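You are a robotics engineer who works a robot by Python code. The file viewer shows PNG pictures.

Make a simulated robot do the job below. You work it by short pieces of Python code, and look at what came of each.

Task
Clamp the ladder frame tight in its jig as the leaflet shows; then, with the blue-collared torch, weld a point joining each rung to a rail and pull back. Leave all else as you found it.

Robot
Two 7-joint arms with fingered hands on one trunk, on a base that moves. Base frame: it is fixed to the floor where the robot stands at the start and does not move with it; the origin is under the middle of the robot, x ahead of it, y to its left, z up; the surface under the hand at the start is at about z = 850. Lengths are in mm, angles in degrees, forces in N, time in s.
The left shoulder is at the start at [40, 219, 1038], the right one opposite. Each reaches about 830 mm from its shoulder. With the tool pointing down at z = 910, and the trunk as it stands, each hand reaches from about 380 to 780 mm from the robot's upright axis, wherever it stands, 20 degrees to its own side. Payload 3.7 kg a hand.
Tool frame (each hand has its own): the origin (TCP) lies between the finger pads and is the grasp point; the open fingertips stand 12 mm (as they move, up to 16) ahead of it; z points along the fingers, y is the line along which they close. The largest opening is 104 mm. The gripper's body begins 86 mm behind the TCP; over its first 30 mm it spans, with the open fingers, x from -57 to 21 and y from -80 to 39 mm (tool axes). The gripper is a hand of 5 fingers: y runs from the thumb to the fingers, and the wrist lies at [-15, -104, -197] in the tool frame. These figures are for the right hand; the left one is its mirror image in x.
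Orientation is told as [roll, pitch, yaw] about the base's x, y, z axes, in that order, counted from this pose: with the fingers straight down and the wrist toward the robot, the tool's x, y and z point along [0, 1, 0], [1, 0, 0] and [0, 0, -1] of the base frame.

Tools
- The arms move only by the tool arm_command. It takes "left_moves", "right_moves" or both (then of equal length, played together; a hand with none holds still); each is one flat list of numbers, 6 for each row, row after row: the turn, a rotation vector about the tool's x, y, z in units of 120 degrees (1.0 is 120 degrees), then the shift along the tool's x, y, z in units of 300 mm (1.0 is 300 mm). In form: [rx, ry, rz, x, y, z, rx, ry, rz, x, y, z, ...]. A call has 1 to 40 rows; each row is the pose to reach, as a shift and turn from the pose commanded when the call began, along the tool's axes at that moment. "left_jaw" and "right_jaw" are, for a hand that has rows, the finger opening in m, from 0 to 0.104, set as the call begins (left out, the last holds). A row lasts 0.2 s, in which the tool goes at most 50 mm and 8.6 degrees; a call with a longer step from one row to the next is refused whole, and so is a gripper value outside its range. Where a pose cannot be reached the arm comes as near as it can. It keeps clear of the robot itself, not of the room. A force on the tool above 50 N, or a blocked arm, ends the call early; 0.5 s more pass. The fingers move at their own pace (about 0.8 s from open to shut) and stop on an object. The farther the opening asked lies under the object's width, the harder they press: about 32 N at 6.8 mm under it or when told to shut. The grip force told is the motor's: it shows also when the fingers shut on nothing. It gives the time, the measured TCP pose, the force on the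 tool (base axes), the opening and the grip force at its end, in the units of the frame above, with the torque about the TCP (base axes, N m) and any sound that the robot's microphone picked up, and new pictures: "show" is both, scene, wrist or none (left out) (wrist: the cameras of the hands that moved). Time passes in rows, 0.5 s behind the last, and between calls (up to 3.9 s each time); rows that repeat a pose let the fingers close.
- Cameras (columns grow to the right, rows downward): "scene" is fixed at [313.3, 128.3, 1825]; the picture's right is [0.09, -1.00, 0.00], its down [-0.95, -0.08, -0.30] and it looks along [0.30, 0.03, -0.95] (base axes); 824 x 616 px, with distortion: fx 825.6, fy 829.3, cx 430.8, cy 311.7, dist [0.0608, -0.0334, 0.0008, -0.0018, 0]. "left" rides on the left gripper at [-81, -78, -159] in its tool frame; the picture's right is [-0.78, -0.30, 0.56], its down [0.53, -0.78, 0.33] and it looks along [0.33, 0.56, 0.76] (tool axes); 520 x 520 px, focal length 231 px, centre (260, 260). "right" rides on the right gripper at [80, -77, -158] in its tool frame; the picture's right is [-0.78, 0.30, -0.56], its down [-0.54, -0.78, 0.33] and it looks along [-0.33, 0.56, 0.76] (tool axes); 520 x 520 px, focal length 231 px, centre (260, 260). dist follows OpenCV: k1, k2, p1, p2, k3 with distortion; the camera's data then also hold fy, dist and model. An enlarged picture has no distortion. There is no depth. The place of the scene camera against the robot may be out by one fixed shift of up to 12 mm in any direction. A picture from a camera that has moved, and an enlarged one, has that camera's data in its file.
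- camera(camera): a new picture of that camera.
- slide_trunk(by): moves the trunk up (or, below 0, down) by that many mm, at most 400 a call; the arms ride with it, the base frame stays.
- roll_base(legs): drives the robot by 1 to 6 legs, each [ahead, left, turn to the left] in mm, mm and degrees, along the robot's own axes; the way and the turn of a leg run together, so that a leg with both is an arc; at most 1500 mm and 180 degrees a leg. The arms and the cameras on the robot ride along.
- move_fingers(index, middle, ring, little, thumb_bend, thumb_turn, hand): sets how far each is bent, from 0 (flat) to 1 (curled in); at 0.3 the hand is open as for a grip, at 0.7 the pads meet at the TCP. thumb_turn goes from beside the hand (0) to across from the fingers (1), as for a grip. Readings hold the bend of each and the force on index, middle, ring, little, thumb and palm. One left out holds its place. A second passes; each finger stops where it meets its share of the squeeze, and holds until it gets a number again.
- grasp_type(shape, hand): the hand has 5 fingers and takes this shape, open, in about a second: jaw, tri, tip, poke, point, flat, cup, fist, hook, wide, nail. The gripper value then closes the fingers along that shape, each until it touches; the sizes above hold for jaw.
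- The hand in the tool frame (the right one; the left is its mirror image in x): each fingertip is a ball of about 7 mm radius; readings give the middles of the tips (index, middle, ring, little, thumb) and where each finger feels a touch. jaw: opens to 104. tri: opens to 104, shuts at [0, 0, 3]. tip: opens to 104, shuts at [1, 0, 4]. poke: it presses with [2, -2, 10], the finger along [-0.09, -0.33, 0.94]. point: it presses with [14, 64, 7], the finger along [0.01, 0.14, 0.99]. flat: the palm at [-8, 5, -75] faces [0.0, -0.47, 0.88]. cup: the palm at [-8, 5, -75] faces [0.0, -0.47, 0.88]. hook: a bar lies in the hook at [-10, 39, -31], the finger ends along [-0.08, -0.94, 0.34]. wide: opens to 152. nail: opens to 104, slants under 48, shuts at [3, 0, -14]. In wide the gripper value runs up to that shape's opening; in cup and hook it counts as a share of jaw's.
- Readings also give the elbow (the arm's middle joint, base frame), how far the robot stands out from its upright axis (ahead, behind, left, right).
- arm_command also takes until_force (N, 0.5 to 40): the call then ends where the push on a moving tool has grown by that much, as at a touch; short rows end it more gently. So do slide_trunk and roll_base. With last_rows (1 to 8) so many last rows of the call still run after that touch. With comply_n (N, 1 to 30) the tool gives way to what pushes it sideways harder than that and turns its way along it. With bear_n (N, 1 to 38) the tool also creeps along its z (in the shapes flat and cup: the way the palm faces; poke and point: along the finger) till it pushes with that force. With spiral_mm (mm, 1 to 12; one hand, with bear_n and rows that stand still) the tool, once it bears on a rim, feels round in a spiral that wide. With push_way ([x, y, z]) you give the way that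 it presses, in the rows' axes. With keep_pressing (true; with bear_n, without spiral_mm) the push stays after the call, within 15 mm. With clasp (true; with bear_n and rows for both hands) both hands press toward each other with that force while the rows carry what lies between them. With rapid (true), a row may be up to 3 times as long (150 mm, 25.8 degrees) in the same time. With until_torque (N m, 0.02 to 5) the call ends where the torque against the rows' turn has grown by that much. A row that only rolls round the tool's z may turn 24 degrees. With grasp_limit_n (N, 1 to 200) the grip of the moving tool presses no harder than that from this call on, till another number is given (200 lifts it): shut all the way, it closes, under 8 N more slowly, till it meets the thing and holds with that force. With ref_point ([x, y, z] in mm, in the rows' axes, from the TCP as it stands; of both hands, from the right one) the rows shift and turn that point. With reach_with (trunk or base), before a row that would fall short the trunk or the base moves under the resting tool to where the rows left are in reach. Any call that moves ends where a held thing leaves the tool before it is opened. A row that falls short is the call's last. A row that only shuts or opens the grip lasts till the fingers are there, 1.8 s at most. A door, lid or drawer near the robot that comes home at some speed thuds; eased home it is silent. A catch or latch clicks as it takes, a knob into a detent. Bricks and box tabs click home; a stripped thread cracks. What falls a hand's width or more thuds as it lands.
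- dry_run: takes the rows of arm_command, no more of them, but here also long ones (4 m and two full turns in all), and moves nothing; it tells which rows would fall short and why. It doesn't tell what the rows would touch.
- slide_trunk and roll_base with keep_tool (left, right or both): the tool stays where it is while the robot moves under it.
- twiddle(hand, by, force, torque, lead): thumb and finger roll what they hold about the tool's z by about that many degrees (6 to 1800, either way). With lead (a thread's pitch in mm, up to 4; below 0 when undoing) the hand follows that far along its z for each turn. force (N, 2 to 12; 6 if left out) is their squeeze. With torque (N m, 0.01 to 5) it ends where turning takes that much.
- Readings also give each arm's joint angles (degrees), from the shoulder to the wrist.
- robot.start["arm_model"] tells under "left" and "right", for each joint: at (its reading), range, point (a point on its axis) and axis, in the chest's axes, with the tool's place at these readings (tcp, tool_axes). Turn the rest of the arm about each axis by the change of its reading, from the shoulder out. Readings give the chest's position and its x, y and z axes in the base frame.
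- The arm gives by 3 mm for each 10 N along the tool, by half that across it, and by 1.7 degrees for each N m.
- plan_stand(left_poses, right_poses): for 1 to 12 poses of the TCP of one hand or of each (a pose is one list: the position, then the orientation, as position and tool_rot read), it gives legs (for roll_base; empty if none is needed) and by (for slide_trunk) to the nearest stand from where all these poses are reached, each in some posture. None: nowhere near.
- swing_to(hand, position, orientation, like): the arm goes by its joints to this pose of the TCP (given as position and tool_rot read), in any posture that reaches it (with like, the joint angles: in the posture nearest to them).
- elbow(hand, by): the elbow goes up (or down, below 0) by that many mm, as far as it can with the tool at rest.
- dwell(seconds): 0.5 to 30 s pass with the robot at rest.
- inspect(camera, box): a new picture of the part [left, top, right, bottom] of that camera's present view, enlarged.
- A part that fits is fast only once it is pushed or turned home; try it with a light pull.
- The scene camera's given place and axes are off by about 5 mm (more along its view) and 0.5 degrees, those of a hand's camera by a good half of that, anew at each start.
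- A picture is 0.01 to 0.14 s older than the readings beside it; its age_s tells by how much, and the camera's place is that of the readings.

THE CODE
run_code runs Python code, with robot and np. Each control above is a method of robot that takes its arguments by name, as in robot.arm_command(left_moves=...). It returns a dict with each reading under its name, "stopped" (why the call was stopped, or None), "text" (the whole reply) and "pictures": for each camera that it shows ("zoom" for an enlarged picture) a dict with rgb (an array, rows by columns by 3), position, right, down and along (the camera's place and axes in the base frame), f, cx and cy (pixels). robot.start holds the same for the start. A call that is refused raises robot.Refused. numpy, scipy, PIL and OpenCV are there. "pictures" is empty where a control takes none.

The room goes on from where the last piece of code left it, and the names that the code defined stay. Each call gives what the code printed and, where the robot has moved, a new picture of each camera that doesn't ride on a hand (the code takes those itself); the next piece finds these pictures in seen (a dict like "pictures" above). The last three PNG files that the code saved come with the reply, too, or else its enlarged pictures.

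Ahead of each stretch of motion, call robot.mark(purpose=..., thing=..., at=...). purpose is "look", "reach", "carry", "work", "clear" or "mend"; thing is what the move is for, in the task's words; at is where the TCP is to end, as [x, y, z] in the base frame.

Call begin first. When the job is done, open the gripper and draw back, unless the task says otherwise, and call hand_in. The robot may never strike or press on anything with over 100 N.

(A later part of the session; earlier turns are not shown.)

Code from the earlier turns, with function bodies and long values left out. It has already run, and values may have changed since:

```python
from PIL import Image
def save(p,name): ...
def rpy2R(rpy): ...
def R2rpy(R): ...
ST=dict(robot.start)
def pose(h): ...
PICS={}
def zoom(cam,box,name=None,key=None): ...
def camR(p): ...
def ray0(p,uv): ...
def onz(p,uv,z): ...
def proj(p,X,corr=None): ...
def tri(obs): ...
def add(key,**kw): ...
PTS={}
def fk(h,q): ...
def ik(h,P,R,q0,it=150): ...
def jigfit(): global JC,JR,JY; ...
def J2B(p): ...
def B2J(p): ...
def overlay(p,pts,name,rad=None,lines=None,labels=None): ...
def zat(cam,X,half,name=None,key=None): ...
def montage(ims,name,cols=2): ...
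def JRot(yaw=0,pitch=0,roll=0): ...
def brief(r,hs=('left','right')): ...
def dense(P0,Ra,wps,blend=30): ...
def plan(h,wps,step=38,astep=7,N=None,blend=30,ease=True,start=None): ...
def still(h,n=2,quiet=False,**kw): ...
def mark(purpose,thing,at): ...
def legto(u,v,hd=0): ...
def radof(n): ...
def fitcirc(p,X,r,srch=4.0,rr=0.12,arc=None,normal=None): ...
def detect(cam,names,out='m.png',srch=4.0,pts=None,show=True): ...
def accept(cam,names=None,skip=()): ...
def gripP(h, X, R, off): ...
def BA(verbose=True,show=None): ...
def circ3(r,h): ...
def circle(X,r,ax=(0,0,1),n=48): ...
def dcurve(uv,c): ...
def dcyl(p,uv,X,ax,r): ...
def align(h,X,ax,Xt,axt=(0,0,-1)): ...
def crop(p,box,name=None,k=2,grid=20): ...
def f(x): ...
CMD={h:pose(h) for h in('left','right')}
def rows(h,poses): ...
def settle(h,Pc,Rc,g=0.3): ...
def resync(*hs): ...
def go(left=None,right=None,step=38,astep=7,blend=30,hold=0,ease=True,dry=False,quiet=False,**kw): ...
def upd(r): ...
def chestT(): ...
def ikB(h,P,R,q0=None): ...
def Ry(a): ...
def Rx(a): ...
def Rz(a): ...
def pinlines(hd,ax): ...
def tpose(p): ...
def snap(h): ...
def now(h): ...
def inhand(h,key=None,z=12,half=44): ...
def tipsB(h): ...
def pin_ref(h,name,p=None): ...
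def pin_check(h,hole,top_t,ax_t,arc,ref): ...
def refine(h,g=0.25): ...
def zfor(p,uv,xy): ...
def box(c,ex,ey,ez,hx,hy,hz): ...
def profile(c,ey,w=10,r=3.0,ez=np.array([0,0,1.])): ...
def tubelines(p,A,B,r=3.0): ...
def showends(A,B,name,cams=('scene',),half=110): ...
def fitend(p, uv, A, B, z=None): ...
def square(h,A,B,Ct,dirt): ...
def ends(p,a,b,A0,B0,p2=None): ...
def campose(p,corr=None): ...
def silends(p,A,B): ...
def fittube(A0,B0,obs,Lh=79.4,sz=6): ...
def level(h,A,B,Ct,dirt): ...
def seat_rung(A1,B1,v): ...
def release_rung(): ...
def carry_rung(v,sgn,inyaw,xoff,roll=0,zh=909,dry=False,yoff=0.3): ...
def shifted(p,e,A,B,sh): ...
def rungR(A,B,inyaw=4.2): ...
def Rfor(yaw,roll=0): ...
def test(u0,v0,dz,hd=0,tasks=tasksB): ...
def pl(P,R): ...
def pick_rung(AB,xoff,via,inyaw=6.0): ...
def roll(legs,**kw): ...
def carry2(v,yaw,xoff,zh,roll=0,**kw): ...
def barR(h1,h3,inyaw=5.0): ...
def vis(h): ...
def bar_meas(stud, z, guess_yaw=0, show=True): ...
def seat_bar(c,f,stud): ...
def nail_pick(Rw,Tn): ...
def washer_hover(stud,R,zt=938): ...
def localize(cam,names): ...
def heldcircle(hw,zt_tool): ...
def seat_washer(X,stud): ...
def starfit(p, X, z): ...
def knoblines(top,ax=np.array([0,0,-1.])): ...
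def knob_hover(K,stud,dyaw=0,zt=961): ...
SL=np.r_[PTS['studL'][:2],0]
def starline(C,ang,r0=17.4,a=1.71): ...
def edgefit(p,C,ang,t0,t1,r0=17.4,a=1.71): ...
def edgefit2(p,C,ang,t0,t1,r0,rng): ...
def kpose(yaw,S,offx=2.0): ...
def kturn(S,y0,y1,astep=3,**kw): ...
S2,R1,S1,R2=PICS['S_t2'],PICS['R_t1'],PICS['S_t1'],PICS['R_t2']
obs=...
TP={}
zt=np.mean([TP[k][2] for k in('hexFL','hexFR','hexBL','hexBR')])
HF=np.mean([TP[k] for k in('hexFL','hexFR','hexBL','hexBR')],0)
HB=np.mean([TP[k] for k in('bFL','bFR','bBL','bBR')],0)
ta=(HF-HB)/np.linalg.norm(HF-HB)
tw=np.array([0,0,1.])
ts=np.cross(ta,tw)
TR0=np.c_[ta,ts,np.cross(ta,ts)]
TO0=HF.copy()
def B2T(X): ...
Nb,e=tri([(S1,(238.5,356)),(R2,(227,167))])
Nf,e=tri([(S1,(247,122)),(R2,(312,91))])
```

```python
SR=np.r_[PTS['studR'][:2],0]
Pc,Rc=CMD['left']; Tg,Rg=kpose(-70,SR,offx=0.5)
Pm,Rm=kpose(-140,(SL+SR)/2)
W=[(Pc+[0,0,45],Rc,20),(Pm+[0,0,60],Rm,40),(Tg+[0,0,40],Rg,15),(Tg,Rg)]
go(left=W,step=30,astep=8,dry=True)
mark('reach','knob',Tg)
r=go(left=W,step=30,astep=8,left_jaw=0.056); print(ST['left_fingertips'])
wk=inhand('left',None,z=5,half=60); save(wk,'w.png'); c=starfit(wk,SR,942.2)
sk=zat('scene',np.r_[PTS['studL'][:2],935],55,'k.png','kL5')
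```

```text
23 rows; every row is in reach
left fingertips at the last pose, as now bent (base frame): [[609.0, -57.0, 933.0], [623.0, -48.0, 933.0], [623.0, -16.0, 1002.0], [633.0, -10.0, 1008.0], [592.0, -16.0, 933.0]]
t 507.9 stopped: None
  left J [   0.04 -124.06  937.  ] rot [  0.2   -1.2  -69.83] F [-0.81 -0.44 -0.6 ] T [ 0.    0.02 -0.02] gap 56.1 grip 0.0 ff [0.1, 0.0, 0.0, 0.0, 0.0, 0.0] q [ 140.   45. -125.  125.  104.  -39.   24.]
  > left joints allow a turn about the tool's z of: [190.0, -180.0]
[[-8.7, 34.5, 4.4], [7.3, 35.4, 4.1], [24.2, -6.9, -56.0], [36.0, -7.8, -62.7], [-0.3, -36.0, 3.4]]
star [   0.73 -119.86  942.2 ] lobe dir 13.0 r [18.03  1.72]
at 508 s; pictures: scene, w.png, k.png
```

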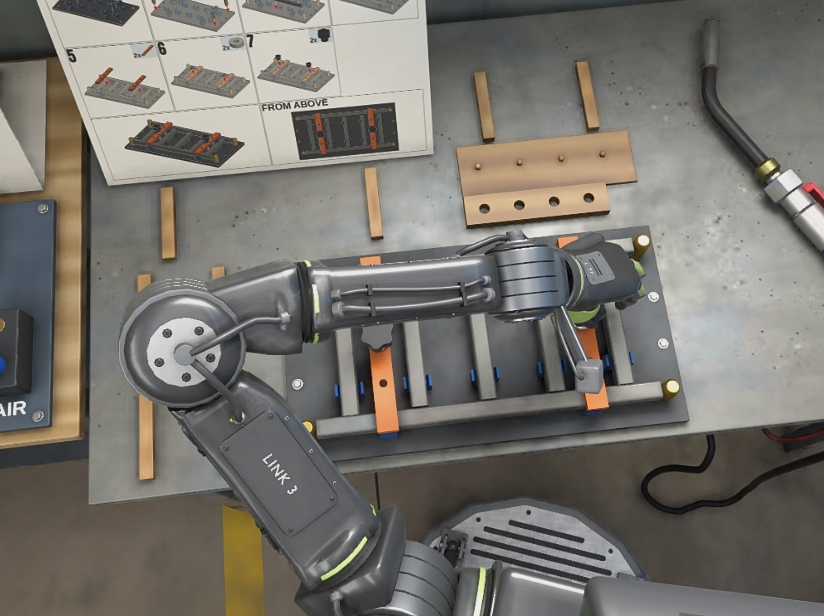

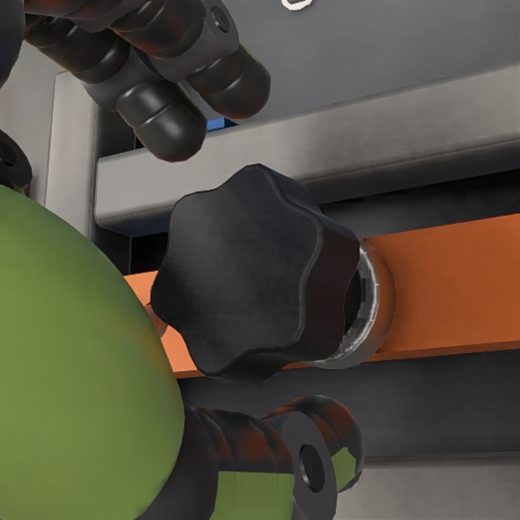

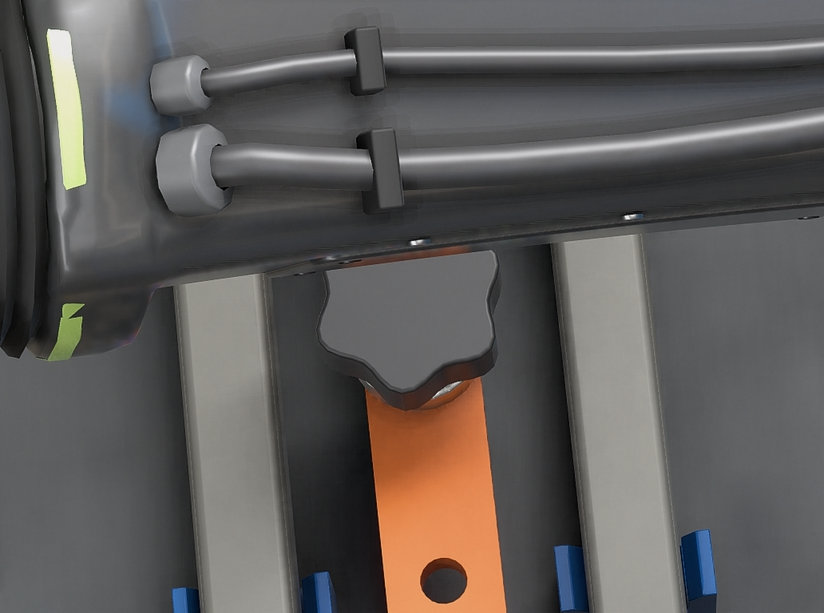

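```python
resync('left')
mark('work','knob',Tg)
r=go(left=[kpose(-70,SR,offx=0.5)],hold=4,left_jaw=0.018); print(ST['left_touch'])
wk=inhand('left',None,z=5,half=60); c=starfit(wk,SR,942.2)
_kp=kpose
def kpose(yaw,S,offx=0.5): return _kp(yaw,S,offx)
yaw=kturn(SR,-70,-100,astep=2,until_torque=0.7); print(yaw,ST['left_touch'])
```

```text
t 509.3 stopped: None
  left J [   0.8  -119.93  938.9 ] rot [  0.2   -1.2  -69.83] F [-0.92 -0.01  0.4 ] T [0.   0.02 0.05] gap 23.7 grip 30.5 ff [14.2, 13.8, 0.0, 0.0, 29.4, 0.0] q [ 140.   46. -125.  125.  105.  -40.   24.]
  > left joints allow a turn about the tool's z of: [190.0, -180.0]
[[-8.0, 15.7, 5.2], [7.5, 16.2, 4.2], None, None, [-0.1, -18.9, 2.8]]
star [  -0.04 -119.22  942.2 ] lobe dir 13.1 r [17.8   1.71]
t 514.7 stopped: None
  left J [   0.47 -120.06  939.1 ] rot [ -0.3   -1.4  -98.73] F [ 4.09 -0.45  0.4 ] T [ 0.01 -0.    0.69] gap 23.8 grip 28.5 ff [15.3, 25.4, 0.1, 0.1, 29.0, 0.0] q [ 125.   49. -111.  114.  127.  -50.  -24.]
  > left joints allow a turn about the tool's z of: [160.0, -210.0]
star [  -0.61 -120.35  942.2 ] lobe dir 9.5 r [18.02  1.81]
-100 [[-6.9, 17.6, 3.9], [7.1, 15.3, 3.5], None, None, [1.4, -19.5, 3.2]]
at 515 s; pictures: scene, w.png
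```

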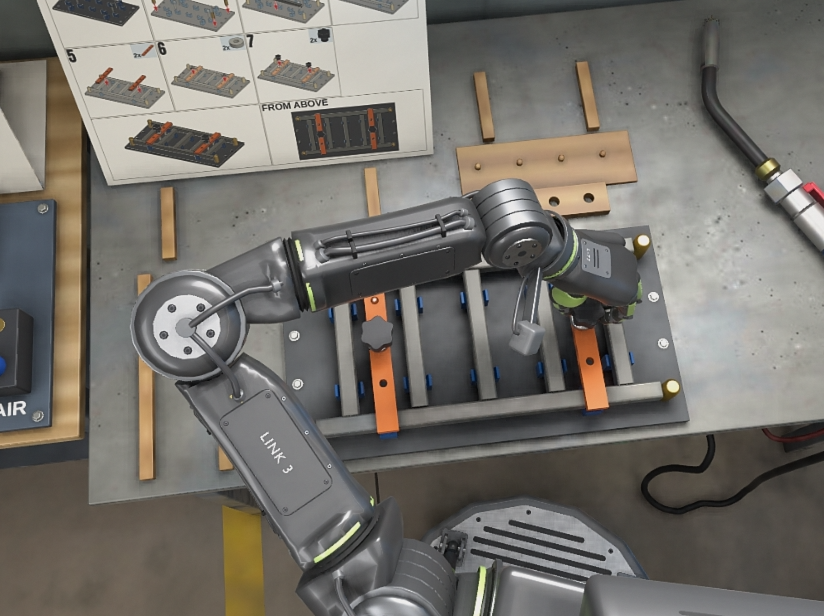

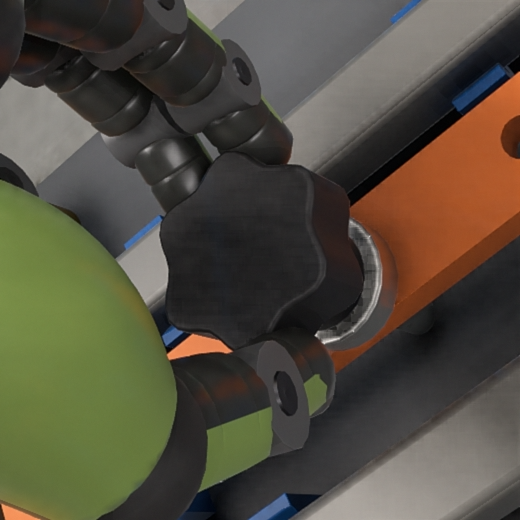

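```python
def T2B(a,s=0,d=0,O=None,R=None): return (TO0 if O is None else O)+(TR0 if R is None else R)@np.array([a,s,d],float)
NA=np.radians(41.7); NDIR=np.array([np.cos(NA),np.sin(NA),0]); WIRE=np.array([249.2,91.3,0]); NOZF=np.array([238.4,81.8,0]); NOZB=np.array([184.4,33.6,0])
def torchlines(O=None,R=None,full=True):
    O=TO0 if O is None else O; R=TR0 if R is None else R; f=lambda p:O+R@np.array(p,float); L=[]
    hexp=lambda a,r=23:[f([a,r*np.cos(t),r*np.sin(t)]) for t in np.radians(np.arange(0,361,60))]
    for a in(11.3,-11.3,-143,-168.5): L.append(hexp(a))
    for a,r in((-39,16),(-42,18),(-93,18),(-106,18),(-142,18)): L.append(circle(f([a,0,0]),r,R[:,0]))
    L.append([f(p) for p in([-16,30.5,-7],[-71,30.5,-7],[-71,25,-7],[-71,25,7],[-71,30.5,7],[-71,30.5,-7],[-71,25,-7],[-16,25,-7])])
    L.append(circle(f(NOZB),11,R@NDIR)); L.append(circle(f(NOZF),8.5,R@NDIR)); L.append([f(NOZF),f(WIRE)])
    L.append([f([30,0,0]),f([146.7,0,0]),f(NOZB)])
    return L
ims=[overlay(p,[],None,lines=torchlines()) for p in(S2,R1,S1,R2)]
ims[0].save('a.png'); ims[2].save('c.png'); im=Image.new('RGB',(1040,520)); im.paste(ims[1],(0,0)); im.paste(ims[3],(520,0)); im.save('b.png')
```

```text
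at 515 s; pictures: a.png, c.png, b.png
```

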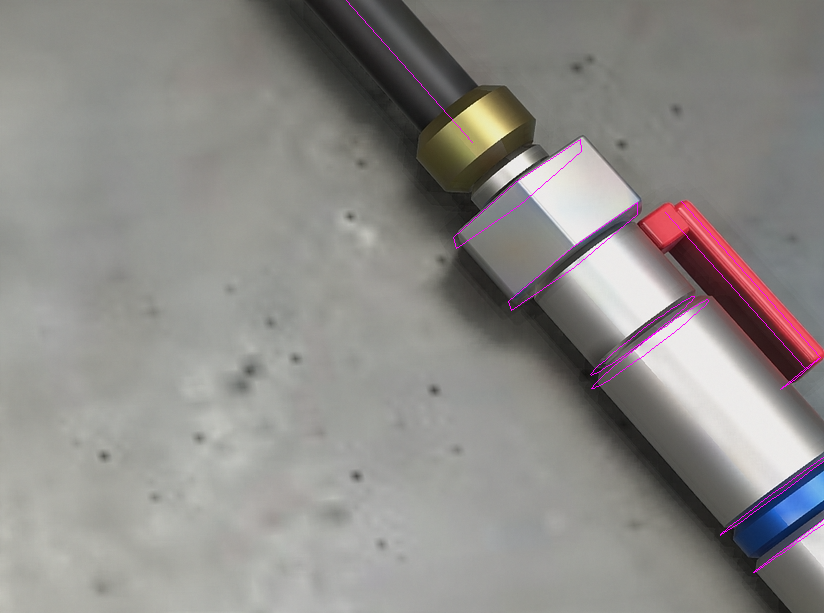

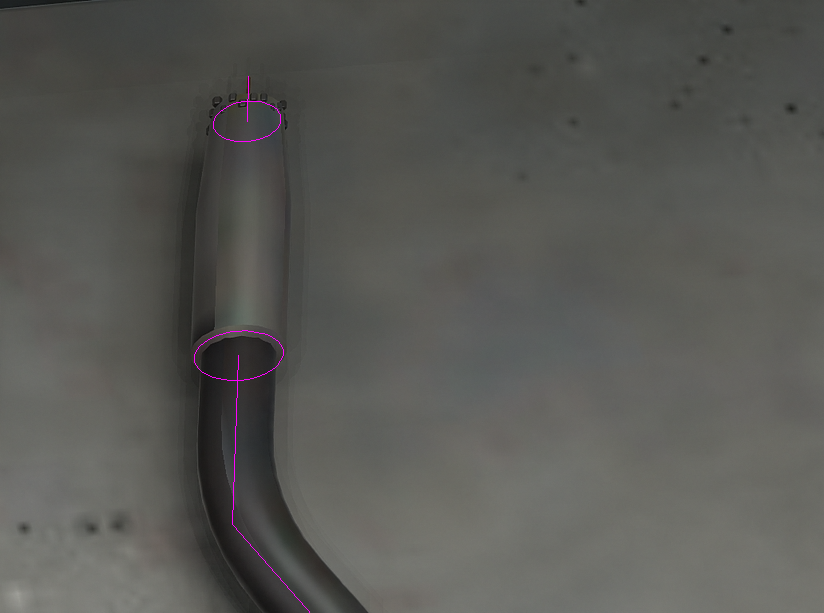

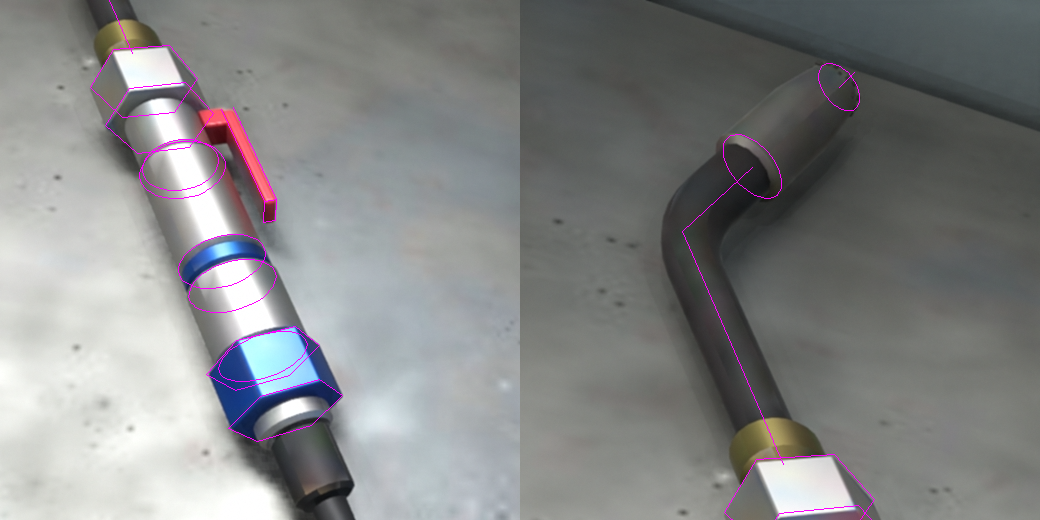

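```python
TO0=HF+1.0*ts; WIRE=WIRE-[0,1,0]; NOZF=NOZF-[0,1,0]; NOZB=NOZB-[0,1,0]
phi=np.radians(23); tl=np.radians(7)
a_t=np.array([np.cos(phi)*np.cos(tl),np.sin(phi)*np.cos(tl),np.sin(tl)]); s_t=np.array([-np.sin(phi),np.cos(phi),0]); M=np.c_[a_t,s_t,np.cross(a_t,s_t)]
c_t=np.array([-9.8,0.5,1.3]); AG=-95.
HOLD=dict(M=M,O=c_t-AG*a_t)   # torch frame in the tool frame
def tool_for(O,R): Rt=R@HOLD['M'].T; return O-Rt@HOLD['O'],Rt
def torch_of(P,Rt): return P+Rt@HOLD['O'],Rt@HOLD['M']
def weldR(h,p,roll=90):
    # heading h (jig), pitch p down, roll about the handle (0 = as it lay)
    R0=np.c_[[1,0,0],[0,-1,0],[0,0,-1.]]
    return JR@Rz(h)@Ry(p)@Rx(roll)@R0
def weldpose(X,h,p,roll=90,back=0):
    R=weldR(h,p,roll); return tool_for(np.array(X)-back*(R@NDIR)-R@WIRE,R)
Pg,Rg=tool_for(TO0,TR0); print('grip',B2J(Pg),R2rpy(Rg)-np.array([0,0,JY]))
print('check',np.round(weldR(27.66,0,0)-TR0,2).max(), JR.T@weldR(0,48.3)@NDIR)
qg=ikB('right',Pg,Rg); print(qg)
VS=[-160.4,-80.1,0,80.1,160.5]
for h,p,ro in((0,45,90),(-20,45,90),(20,45,90),(0,35,90),(0,45,75),(-20,40,75),(20,40,75)):
    q=qg[0]; print('h,p,roll',h,p,ro,'nozzle',np.round(JR.T@weldR(h,p,ro)@NDIR,2))
    for v in(VS[0],VS[2],VS[4]):
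        P,R=weldpose(J2B([80,v,893.2]),h,p,ro)
        # follow the turn in steps so that the posture stays continuous
        if v==VS[0]:
            from scipy.spatial.transform import Rotation as Rot_, Slerp as Sl_
            sl=Sl_([0,1],Rot_.from_matrix([Rg,R]))
            for t in np.linspace(0.2,1,5): q=ikB('right',Pg+(P-Pg)*t,sl(t).as_matrix(),q)[0]
        res=ikB('right',P,R,q); q=res[0]; print('   ',v,B2J(P),res)
```

```text
grip [  75.2  -447.79  871.87] [  6.45  -2.73 -39.5 ]
check 0.0 [-0. -0. -1.]
(array([ 102.,   43.,  -99.,  101., -120.,   74.,  -96.]), np.float64(0.0), 41, array([-283.31, -561.78, 1070.86]))
h,p,roll 0 45 90 nozzle [ 0.06 -0.   -1.  ]
    -160.4 [ -90.42 -162.77 1197.39] (array([117.,  33., -72.,  89., -24.,  87., -16.]), np.float64(0.0), 28, array([-264.02, -518.39, 1157.85]))
    0 [ -90.42   -2.37 1197.39] (array([119.,  12., -69.,  87., -33.,  72.,  -4.]), np.float64(0.0), 35, array([-198.51, -424.88, 1182.37]))
    160.5 [ -90.42  158.13 1197.39] (array([128., -12., -75.,  68., -29.,  63.,  -5.]), np.float64(0.0), 11, array([-186.98, -287.07, 1219.32]))
h,p,roll -20 45 90 nozzle [ 0.05 -0.02 -1.  ]
    -160.4 [ -80.95 -104.34 1197.39] (array([116.,  29., -64., 101., -43.,  70.,  15.]), np.float64(0.0), 43, array([-249.09, -505.72, 1158.7 ]))
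    0 [ -80.95   56.06 1197.39] (array([122.,   5., -67.,  93., -53.,  59.,  28.]), np.float64(0.0), 28, array([-194.6 , -388.73, 1202.33]))
    160.5 [ -80.95  216.56 1197.39] (array([136., -20., -75.,  67., -45.,  51.,  24.]), np.float64(0.0), 3, array([-210.68, -237.96, 1240.89]))
h,p,roll 20 45 90 nozzle [ 0.05  0.02 -1.  ]
    -160.4 [ -79.33 -220.91 1197.39] (array([121.,  27., -86.,  67., -14., 111., -43.]), np.float64(0.0), 4, array([-246.5 , -491.  , 1176.94]))
    0 [ -79.33  -60.51 1197.39] (array([120.,  10., -78.,  70., -17.,  94., -33.]), np.float64(0.0), 21, array([-196.69, -416.93, 1186.23]))
    160.5 [ -79.33   99.99 1197.39] (array([125., -13., -79.,  53., -17.,  86., -31.]), np.float64(0.0), 10, array([-175.62, -286.4 , 1203.59]))
h,p,roll 0 35 90 nozzle [ 0.23 -0.   -0.97]
    -160.4 [-140.65 -162.77 1163.17] (array([113.,  43., -66., 109., -31.,  77., -16.]), np.float64(0.0), 35, array([-298.61, -554.56, 1127.8 ]))
    0 [-140.65   -2.37 1163.17] (array([116.,  17., -65., 107., -45.,  62.,   3.]), np.float64(0.0), 37, array([-207.66, -455.28, 1165.85]))
    160.5 [-140.65  158.13 1163.17] (array([127.,  -8., -72.,  89., -46.,  51.,   6.]), np.float64(0.0), 15, array([-187.37, -315.22, 1217.96]))
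h,p,roll 0 45 75 nozzle [ 0.07 -0.17 -0.98]
    -160.4 [ -92.27 -138.2  1195.54] (array([125.,  22., -81.,  77., -21.,  99., -25.]), np.float64(0.0), 16, array([-243.66, -465.66, 1202.87]))
    0 [ -92.27   22.2  1195.54] (array([127.,   0., -76.,  69., -24.,  87., -16.]), np.float64(0.0), 23, array([-198.13, -357.64, 1221.09]))
    160.5 [ -92.27  182.7  1195.54] (array([138., -23., -83.,  38., -15.,  87., -20.]), np.float64(55.1), 0, array([-213.42, -219.25, 1238.57]))
h,p,roll -20 40 75 nozzle [ 0.09 -0.22 -0.97]
    -160.4 [ -98.43  -71.84 1179.38] (array([123.,  21., -70.,  95., -39.,  79.,   6.]), np.float64(0.0), 36, array([-237.29, -465.24, 1196.04]))
    0 [ -98.43   88.56 1179.38] (array([130.,  -3., -71.,  81., -43.,  70.,  13.]), np.float64(0.0), 20, array([-201.24, -335.18, 1231.29]))
    160.5 [ -98.43  249.06 1179.38] (array([147., -23., -82.,  48., -23.,  67.,   3.]), np.float64(86.2), 0, array([-246.72, -207.22, 1265.25]))
h,p,roll 20 40 75 nozzle [ 0.21 -0.11 -0.97]
    -160.4 [-113.61 -207.25 1179.38] (array([128.,  26., -90.,  73., -18., 112., -52.]), np.float64(0.0), 3, array([-260.46, -480.79, 1204.76]))
    0 [-113.61  -46.85 1179.38] (array([126.,   7., -81.,  71., -19.,  99., -40.]), np.float64(0.0), 16, array([-206.43, -392.29, 1215.7 ]))
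    160.5 [-113.61  113.65 1179.38] (array([132., -19., -81.,  48., -18.,  95., -38.]), np.float64(0.0), 4, array([-193.59, -245.87, 1223.09]))
at 515 s; pictures: none, as the robot has not moved
```

```python
resync('left','right')
Pc,Rc=CMD['left']; Pr,Rr=CMD['right']
LP=(J2B([100,295,990]),JRot(-70,0))
WL=[(Pc+[0,0,50],Rc,25),(J2B([50,100,1000]),JRot(-82,0),40),LP]
WR=[(Pg+[0,0,95]+0.25*np.r_[(Pr-Pg)[:2],0],Rg,40),(Pg+[0,0,45],Rg)]
d=go(left=WL,right=WR,dry=True)
print(ikB('left',*LP))
```

```text
15 rows; every row is in reach
left fingertips at the last pose, as now bent (base frame): [[628.0, 373.0, 986.0], [643.0, 383.0, 986.0], [645.0, 410.0, 1056.0], [655.0, 417.0, 1060.0], [614.0, 414.0, 987.0]]
right fingertips at the last pose, as now bent (base frame): [[769.0, -348.0, 915.0], [732.0, -346.0, 962.0], [721.0, -359.0, 968.0], [714.0, -370.0, 974.0], [719.0, -323.0, 913.0]]
(array([ 95.,  91., -63.,  82., 117., -99., -49.]), np.float64(0.0), 16, array([-172.33,  418.98, 1036.23]))
at 515 s; pictures: scene
```

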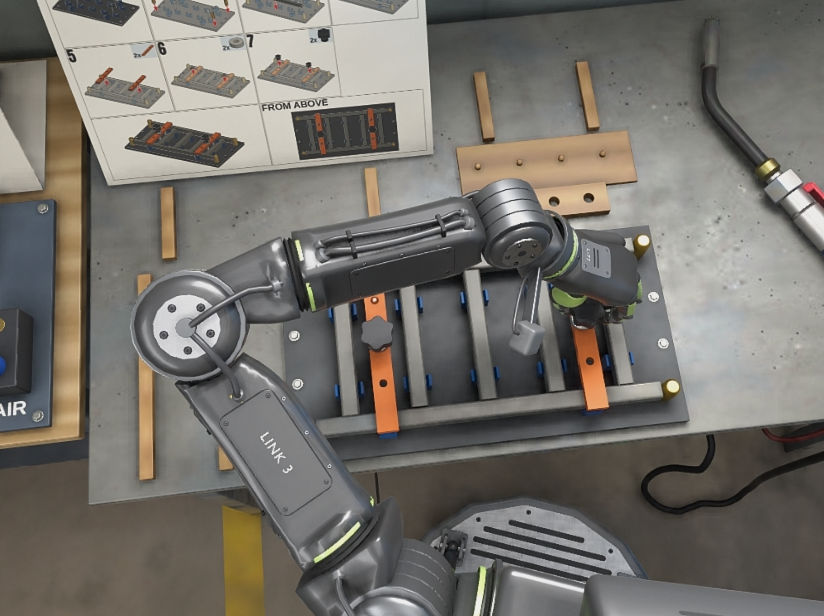

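```python
mark('reach','blue-collared torch',Pg)
r=upd(robot.grasp_type(shape='jaw',hand='right'))
r=go(left=WL,right=WR,left_jaw=0.060,right_jaw=0.100)
print(ST['right_fingertips'],ST['right_bend'])
ra=zat('right',T2B(-80),70,None,'R_t4'); overlay(ra,[],'a.png',lines=torchlines())
pl_=snap('left'); PICS['L_obs']=pl_; overlay(pl_,[J2B([80,v,893.2]) for v in VS],'b.png')
```

```text
t 520.0 stopped: None
  left J [108.75 292.1  991.2 ] rot [ -0.1   -0.1  -71.53] F [0.03 1.12 0.6 ] T [0.   0.02 0.  ] gap 60.0 grip 0.0 ff [0.0, 0.1, 0.0, 0.1, 0.0, 0.0] q [ 132.   90. -100.   80.  117. -100.  -50.]
  right J [  75.33 -447.05  916.7 ] rot [  6.6   -2.9  -39.53] F [-0.06  0.22  0.1 ] T [ 0.    0.   -0.01] gap 99.2 grip 0.0 ff [0.1, 0.0, 0.1, 0.1, 0.0, 0.0] q [ 111.   43. -104.  100. -113.   74.  -97.]
  > left joints allow a turn about the tool's z of: [50.0, -110.0]
  > right joints allow a turn about the tool's z of: [120.0, -50.0]
[[6.1, 58.0, 3.8], [-11.2, 56.9, 4.4], [-28.1, 58.2, -0.2], [-42.7, 56.0, -18.6], [-0.3, -57.7, 2.3]] [0.32, 0.31, 0.31, 0.32, 0.32, 0.96]
at 520 s; pictures: scene, a.png, b.png
```

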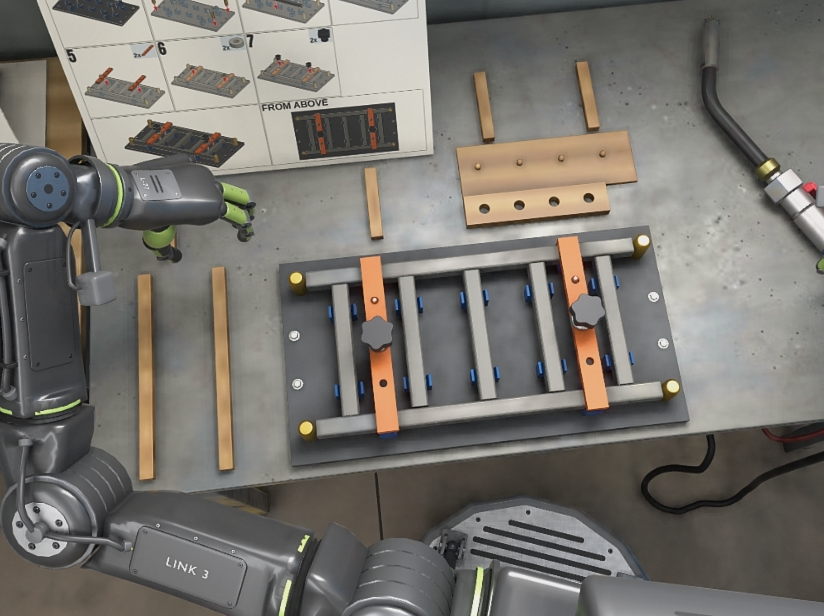

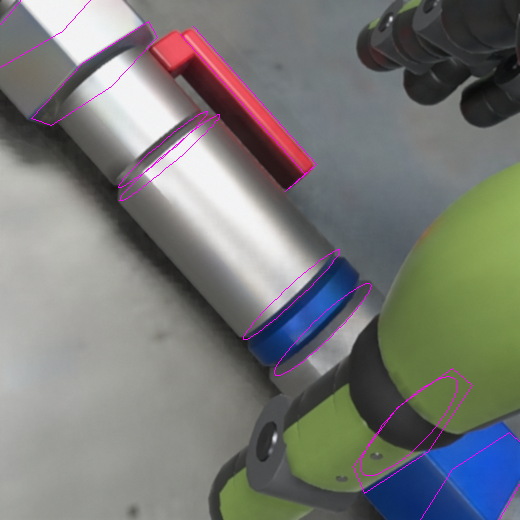

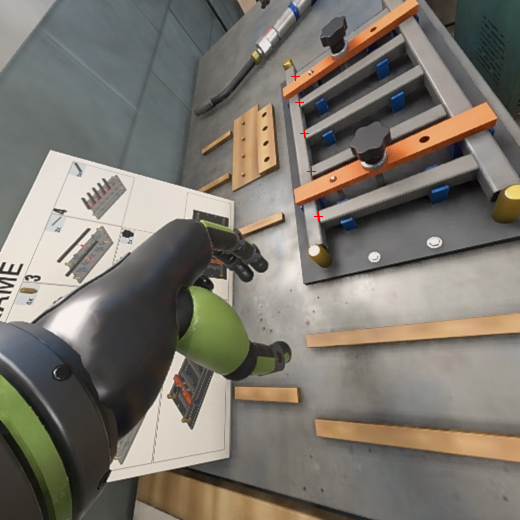

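```python
resync('left')
for i,v in enumerate(VS):
    zat('scene',J2B([80,v,893.2]),52,None,'J%d_s0'%i); zat('left',J2B([80,v,893.2]),44,None,'J%d_l0'%i)
r=go(right=[(Pg,Rg)],step=14,grasp_limit_n=200)
def tipsT(h='right',O=None,R=None):
    O=TO0 if O is None else O; R=TR0 if R is None else R; P,Rt=now(h)
    return np.round([R.T@(P+Rt@np.array(t)-O) for t in ST[h+'_fingertips']],1)
print(tipsT())
ra=inhand('right','R_t5',z=0,half=75); overlay(ra,[],'a.png',lines=torchlines())
ims=[]
for i,v in enumerate(VS):
    p=PICS['J%d_s0'%i]; X=J2B([80,v,893.2]); u_,v_=proj(p,X); im=overlay(p,[X],None); ims.append(im.crop((int(u_-110),int(v_-110),int(u_+110),int(v_+110))))
im=Image.new('RGB',(1100,220)); [im.paste(x,(220*(4-i),0)) for i,x in enumerate(ims)]; im.save('b.png')
```

```text
t 521.6 stopped: None
  right J [  73.25 -447.23  871.4 ] rot [  6.5   -2.9  -39.43] F [0.57 0.29 0.1 ] T [-0.02  0.01 -0.03] gap 99.2 grip 0.1 ff [0.0, 0.0, 0.1, 0.0, 0.0, 0.0] q [ 107.   43. -106.  102. -118.   71.  -93.]
  > right joints allow a turn about the tool's z of: [120.0, -50.0]
[[ -58.1   47.    -1.9]
 [ -74.3   52.8    0.8]
 [ -89.8   60.6   -1.9]
 [-106.3   64.2  -18.4]
 [-108.9  -57.     3.1]]
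at 522 s; pictures: scene, a.png, b.png
```

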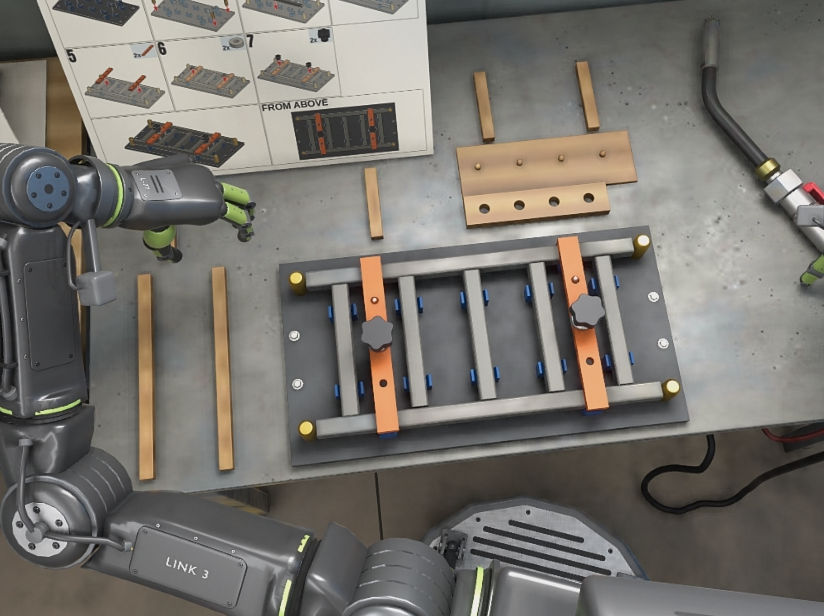

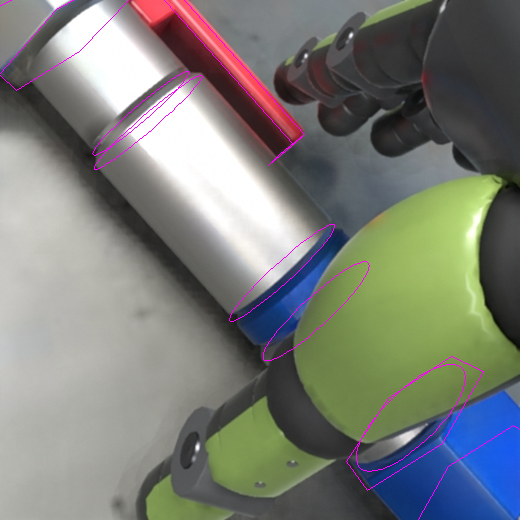

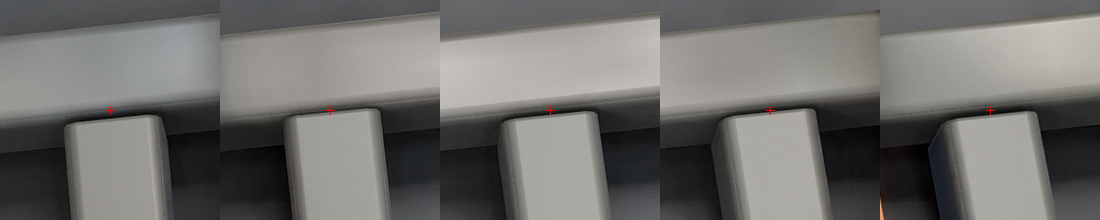

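```python
r=upd(robot.move_fingers(hand='right',middle=0.67,ring=0.70,little=0.72,thumb_bend=0.70)); brief(r,['right']); print(ST['right_bend'],ST['right_touch'],ST['right_fingertips']); print(tipsT())
ra=inhand('right','R_t6',z=0,half=75); overlay(ra,[],'a.png',lines=torchlines())
st=zoom('scene',[664,0,824,120],None,'S_t6'); overlay(st,[],'b.png',lines=torchlines())
```

```text
t 522.8 stopped: None
  right J [  73.47 -447.17  870.9 ] rot [  6.6   -2.9  -39.63] F [1.14 0.07 0.9 ] T [-0.06 -0.01  0.05] gap 61.0 grip 6.2 ff [0.0, 4.4, 1.7, 0.1, 6.3, 0.0] q [ 107.   43. -106.  102. -118.   71.  -93.]
[0.32, 0.58, 0.62, 0.69, 0.68, 0.98] [None, [-10.3, 15.8, 7.0], [-25.8, 10.8, 1.3], None, [4.0, -15.3, 3.6]] [[6.1, 58.0, 3.8], [-12.1, 21.5, 6.7], [-28.2, 15.3, 2.1], [-43.3, 10.9, -12.2], [6.0, -19.2, 6.3]]
[[ -57.8   46.5   -1.5]
 [ -88.3   20.     5.2]
 [-105.9   20.6    2.8]
 [-123.2   22.5   -9.5]
 [ -87.6  -24.5    4.7]]
at 523 s; pictures: scene, a.png, b.png
```

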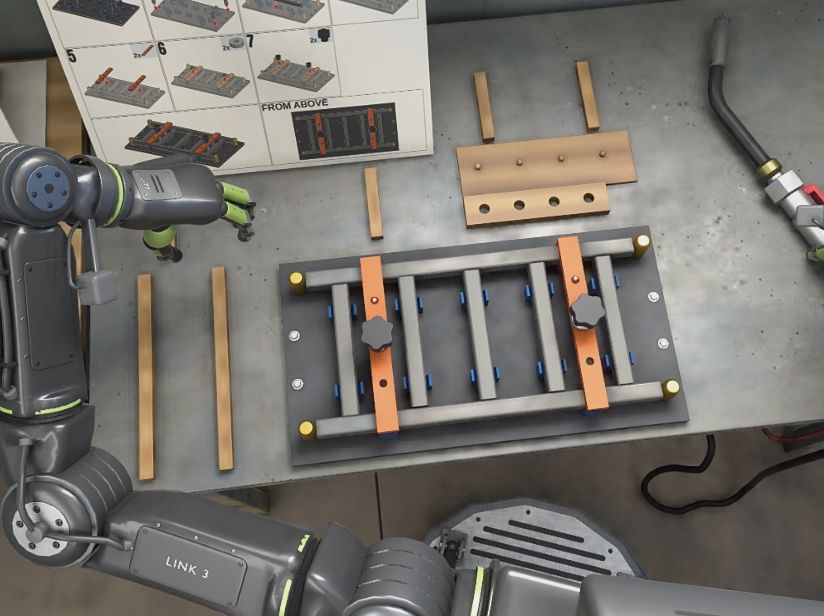

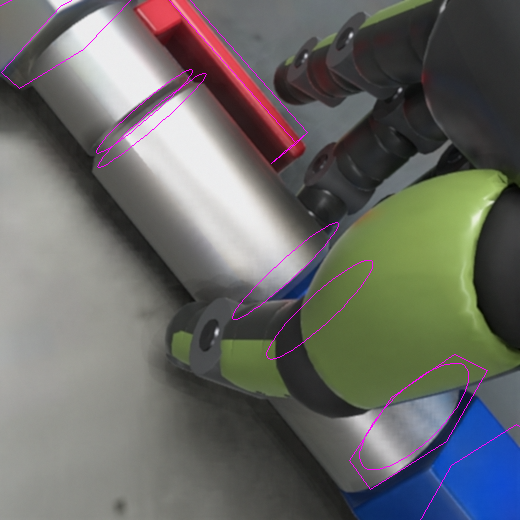

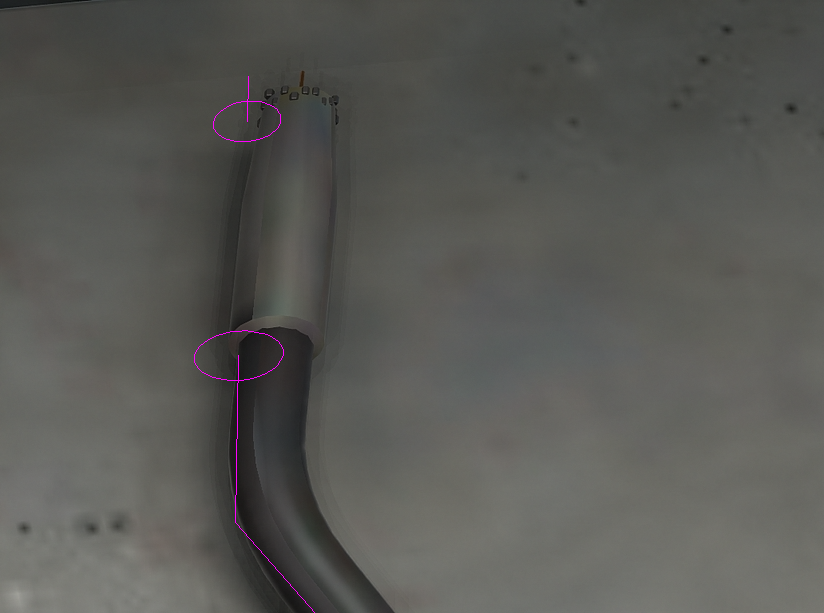

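```python
r=upd(robot.move_fingers(hand='right',middle=0.72,ring=0.76,little=0.78,thumb_bend=0.80,thumb_turn=1.0)); brief(r,['right']); print(ST['right_bend'],ST['right_touch'],ST['right_fingertips']); print(tipsT())
ra=inhand('right','R_t7',z=0,half=75); overlay(ra,[],'a.png',lines=torchlines())
st=zoom('scene',[664,0,824,120],None,'S_t7'); overlay(st,[],'b.png',lines=torchlines())
```

```text
t 524.0 stopped: None
  right J [  73.91 -447.47  871.2 ] rot [  6.6   -2.7  -39.23] F [-1.85 -0.53  0.3 ] T [0.14 0.01 0.23] gap 63.1 grip 34.7 ff [0.1, 13.3, 9.4, 11.1, 34.7, 0.1] q [ 107.   44. -106.  102. -118.   70.  -94.]
[0.32, 0.62, 0.69, 0.76, 0.67, 0.98] [None, [-10.8, 12.2, 5.8], [-27.4, 4.5, 0.3], [-34.9, -4.3, -12.8], [4.2, -18.6, 1.1]] [[6.1, 58.0, 3.8], [-13.2, 15.4, 5.1], [-28.8, 8.4, 0.7], [-40.5, -1.8, -19.6], [5.4, -21.4, 6.0]]
[[ -57.4   46.1   -0.3]
 [ -91.5   14.5    5.2]
 [-109.1   14.3    3. ]
 [-126.3    9.6  -15.4]
 [ -88.9  -26.6    5.6]]
at 524 s; pictures: scene, a.png, b.png
```

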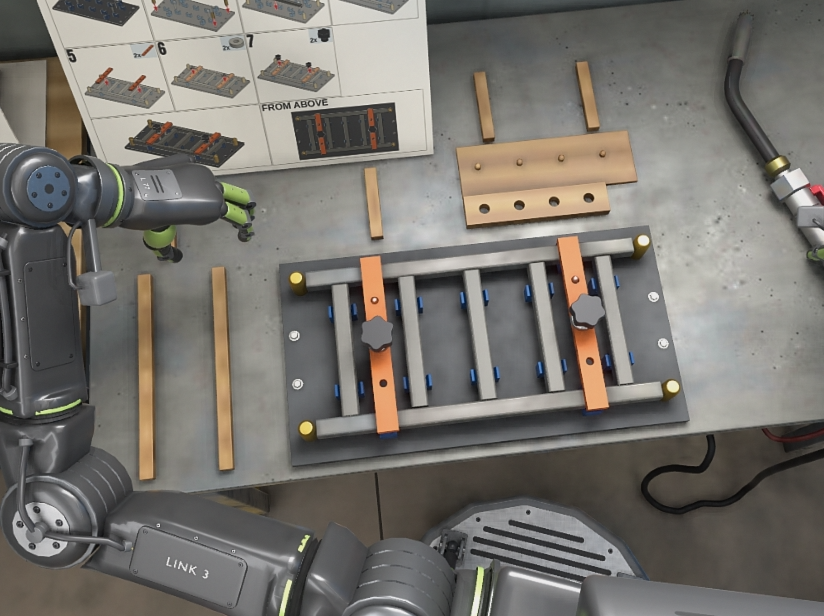

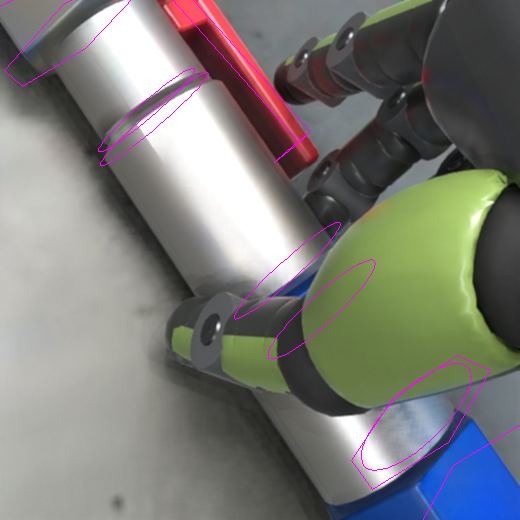

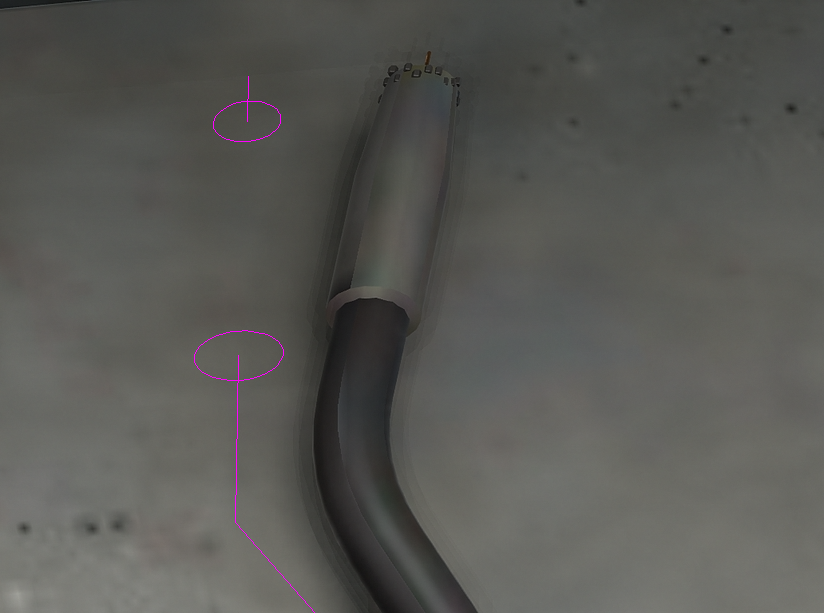

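```python
Pc,Rc=CMD['right']
mark('carry','blue-collared torch',weldpose(J2B([80,VS[0],893.2]),0,48,90,back=15)[0])
r=go(right=[(Pc+[0,0,15],Rc)],step=6,hold=3); print(ST['right_bend'],ST['right_touch'],ST['right_fingertips'],ST['right_mean force'])
ra=inhand('right','R_t8',z=0,half=75); save(ra,'a.png')
st=zoom('scene',[664,0,824,120],'b.png','S_t8')
lt=zat('left',T2B(60),60,'c.png','L_t8')
```

```text
t 525.7 stopped: None
  right J [  74.78 -446.73  886.1 ] rot [  6.4   -2.6  -39.33] F [-0.74 -1.07 -7.6 ] T [0.01 0.14 0.06] gap 62.8 grip 35.9 ff [0.0, 15.1, 9.6, 11.6, 36.1, 0.0] q [ 108.   43. -105.  101. -116.   72.  -95.]
  > right joints allow a turn about the tool's z of: [120.0, -50.0]
[0.32, 0.62, 0.7, 0.77, 0.67, 0.98] [None, [-10.8, 12.6, 5.7], [-27.1, 3.1, -1.4], [-35.2, -4.9, -14.7], [4.7, -18.9, -0.1]] [[6.1, 58.0, 3.8], [-13.2, 15.4, 5.1], [-28.9, 6.0, 0.1], [-39.2, -3.4, -21.1], [6.5, -21.4, 4.9]] [-1.44, -0.89, -9.0]
at 527 s; pictures: scene, a.png, b.png, c.png
```

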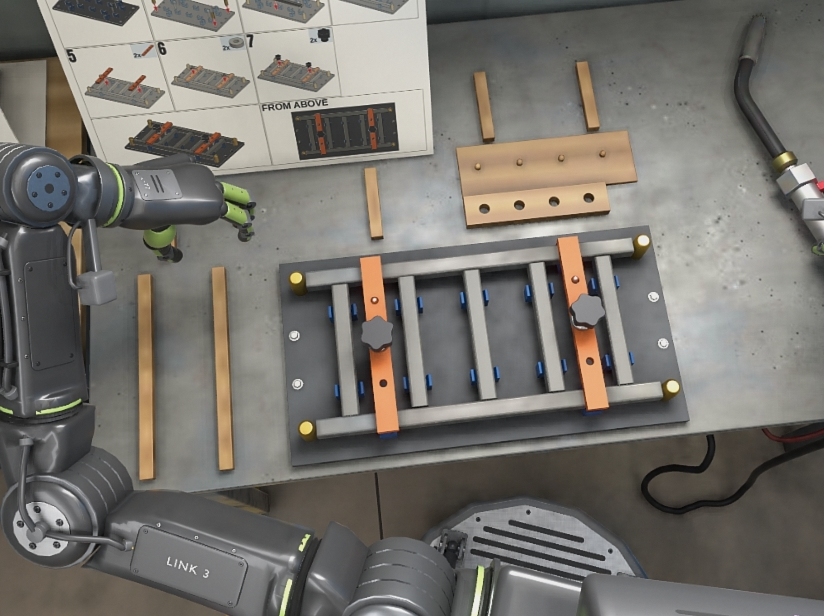

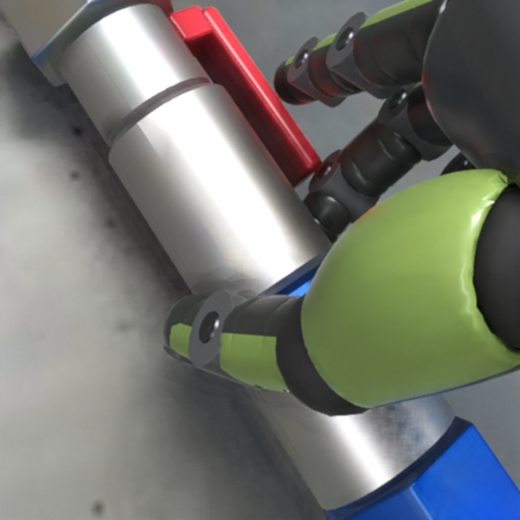

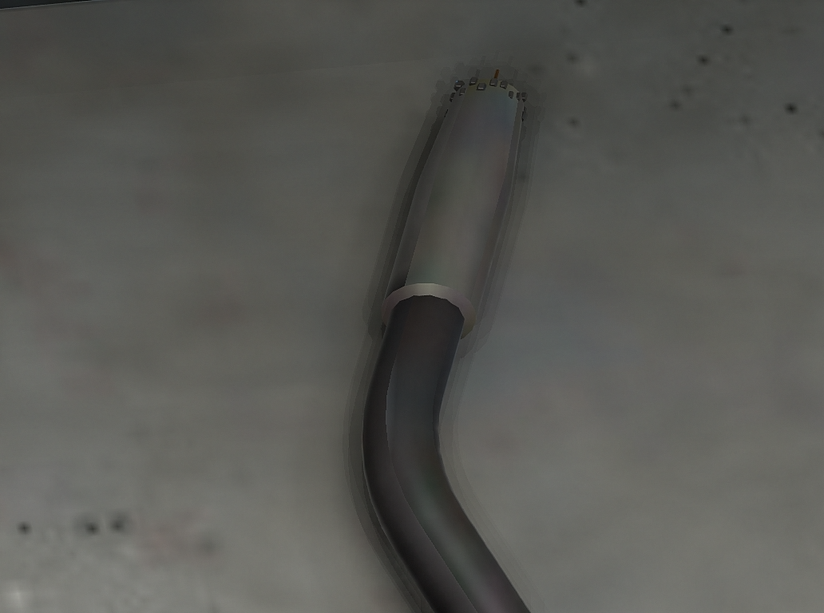

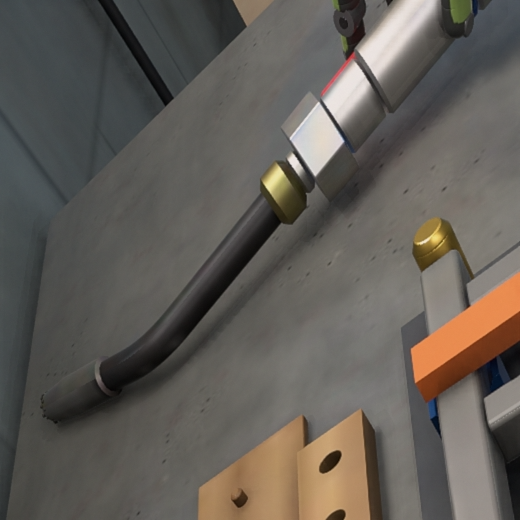

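```python
s9=zoom('scene',[704,120,824,220],None,'S_t9')
crop(s9,[330,150,824,560],'a.png',2); crop(PICS['L_t8'],[20,320,200,450],'b.png',4); crop(PICS['L_t8'],[240,60,400,240],'c.png',4)
print(s9['rgb'].shape)
```

```text
(613, 824, 3)
at 528 s; pictures: a.png, b.png, c.png
```

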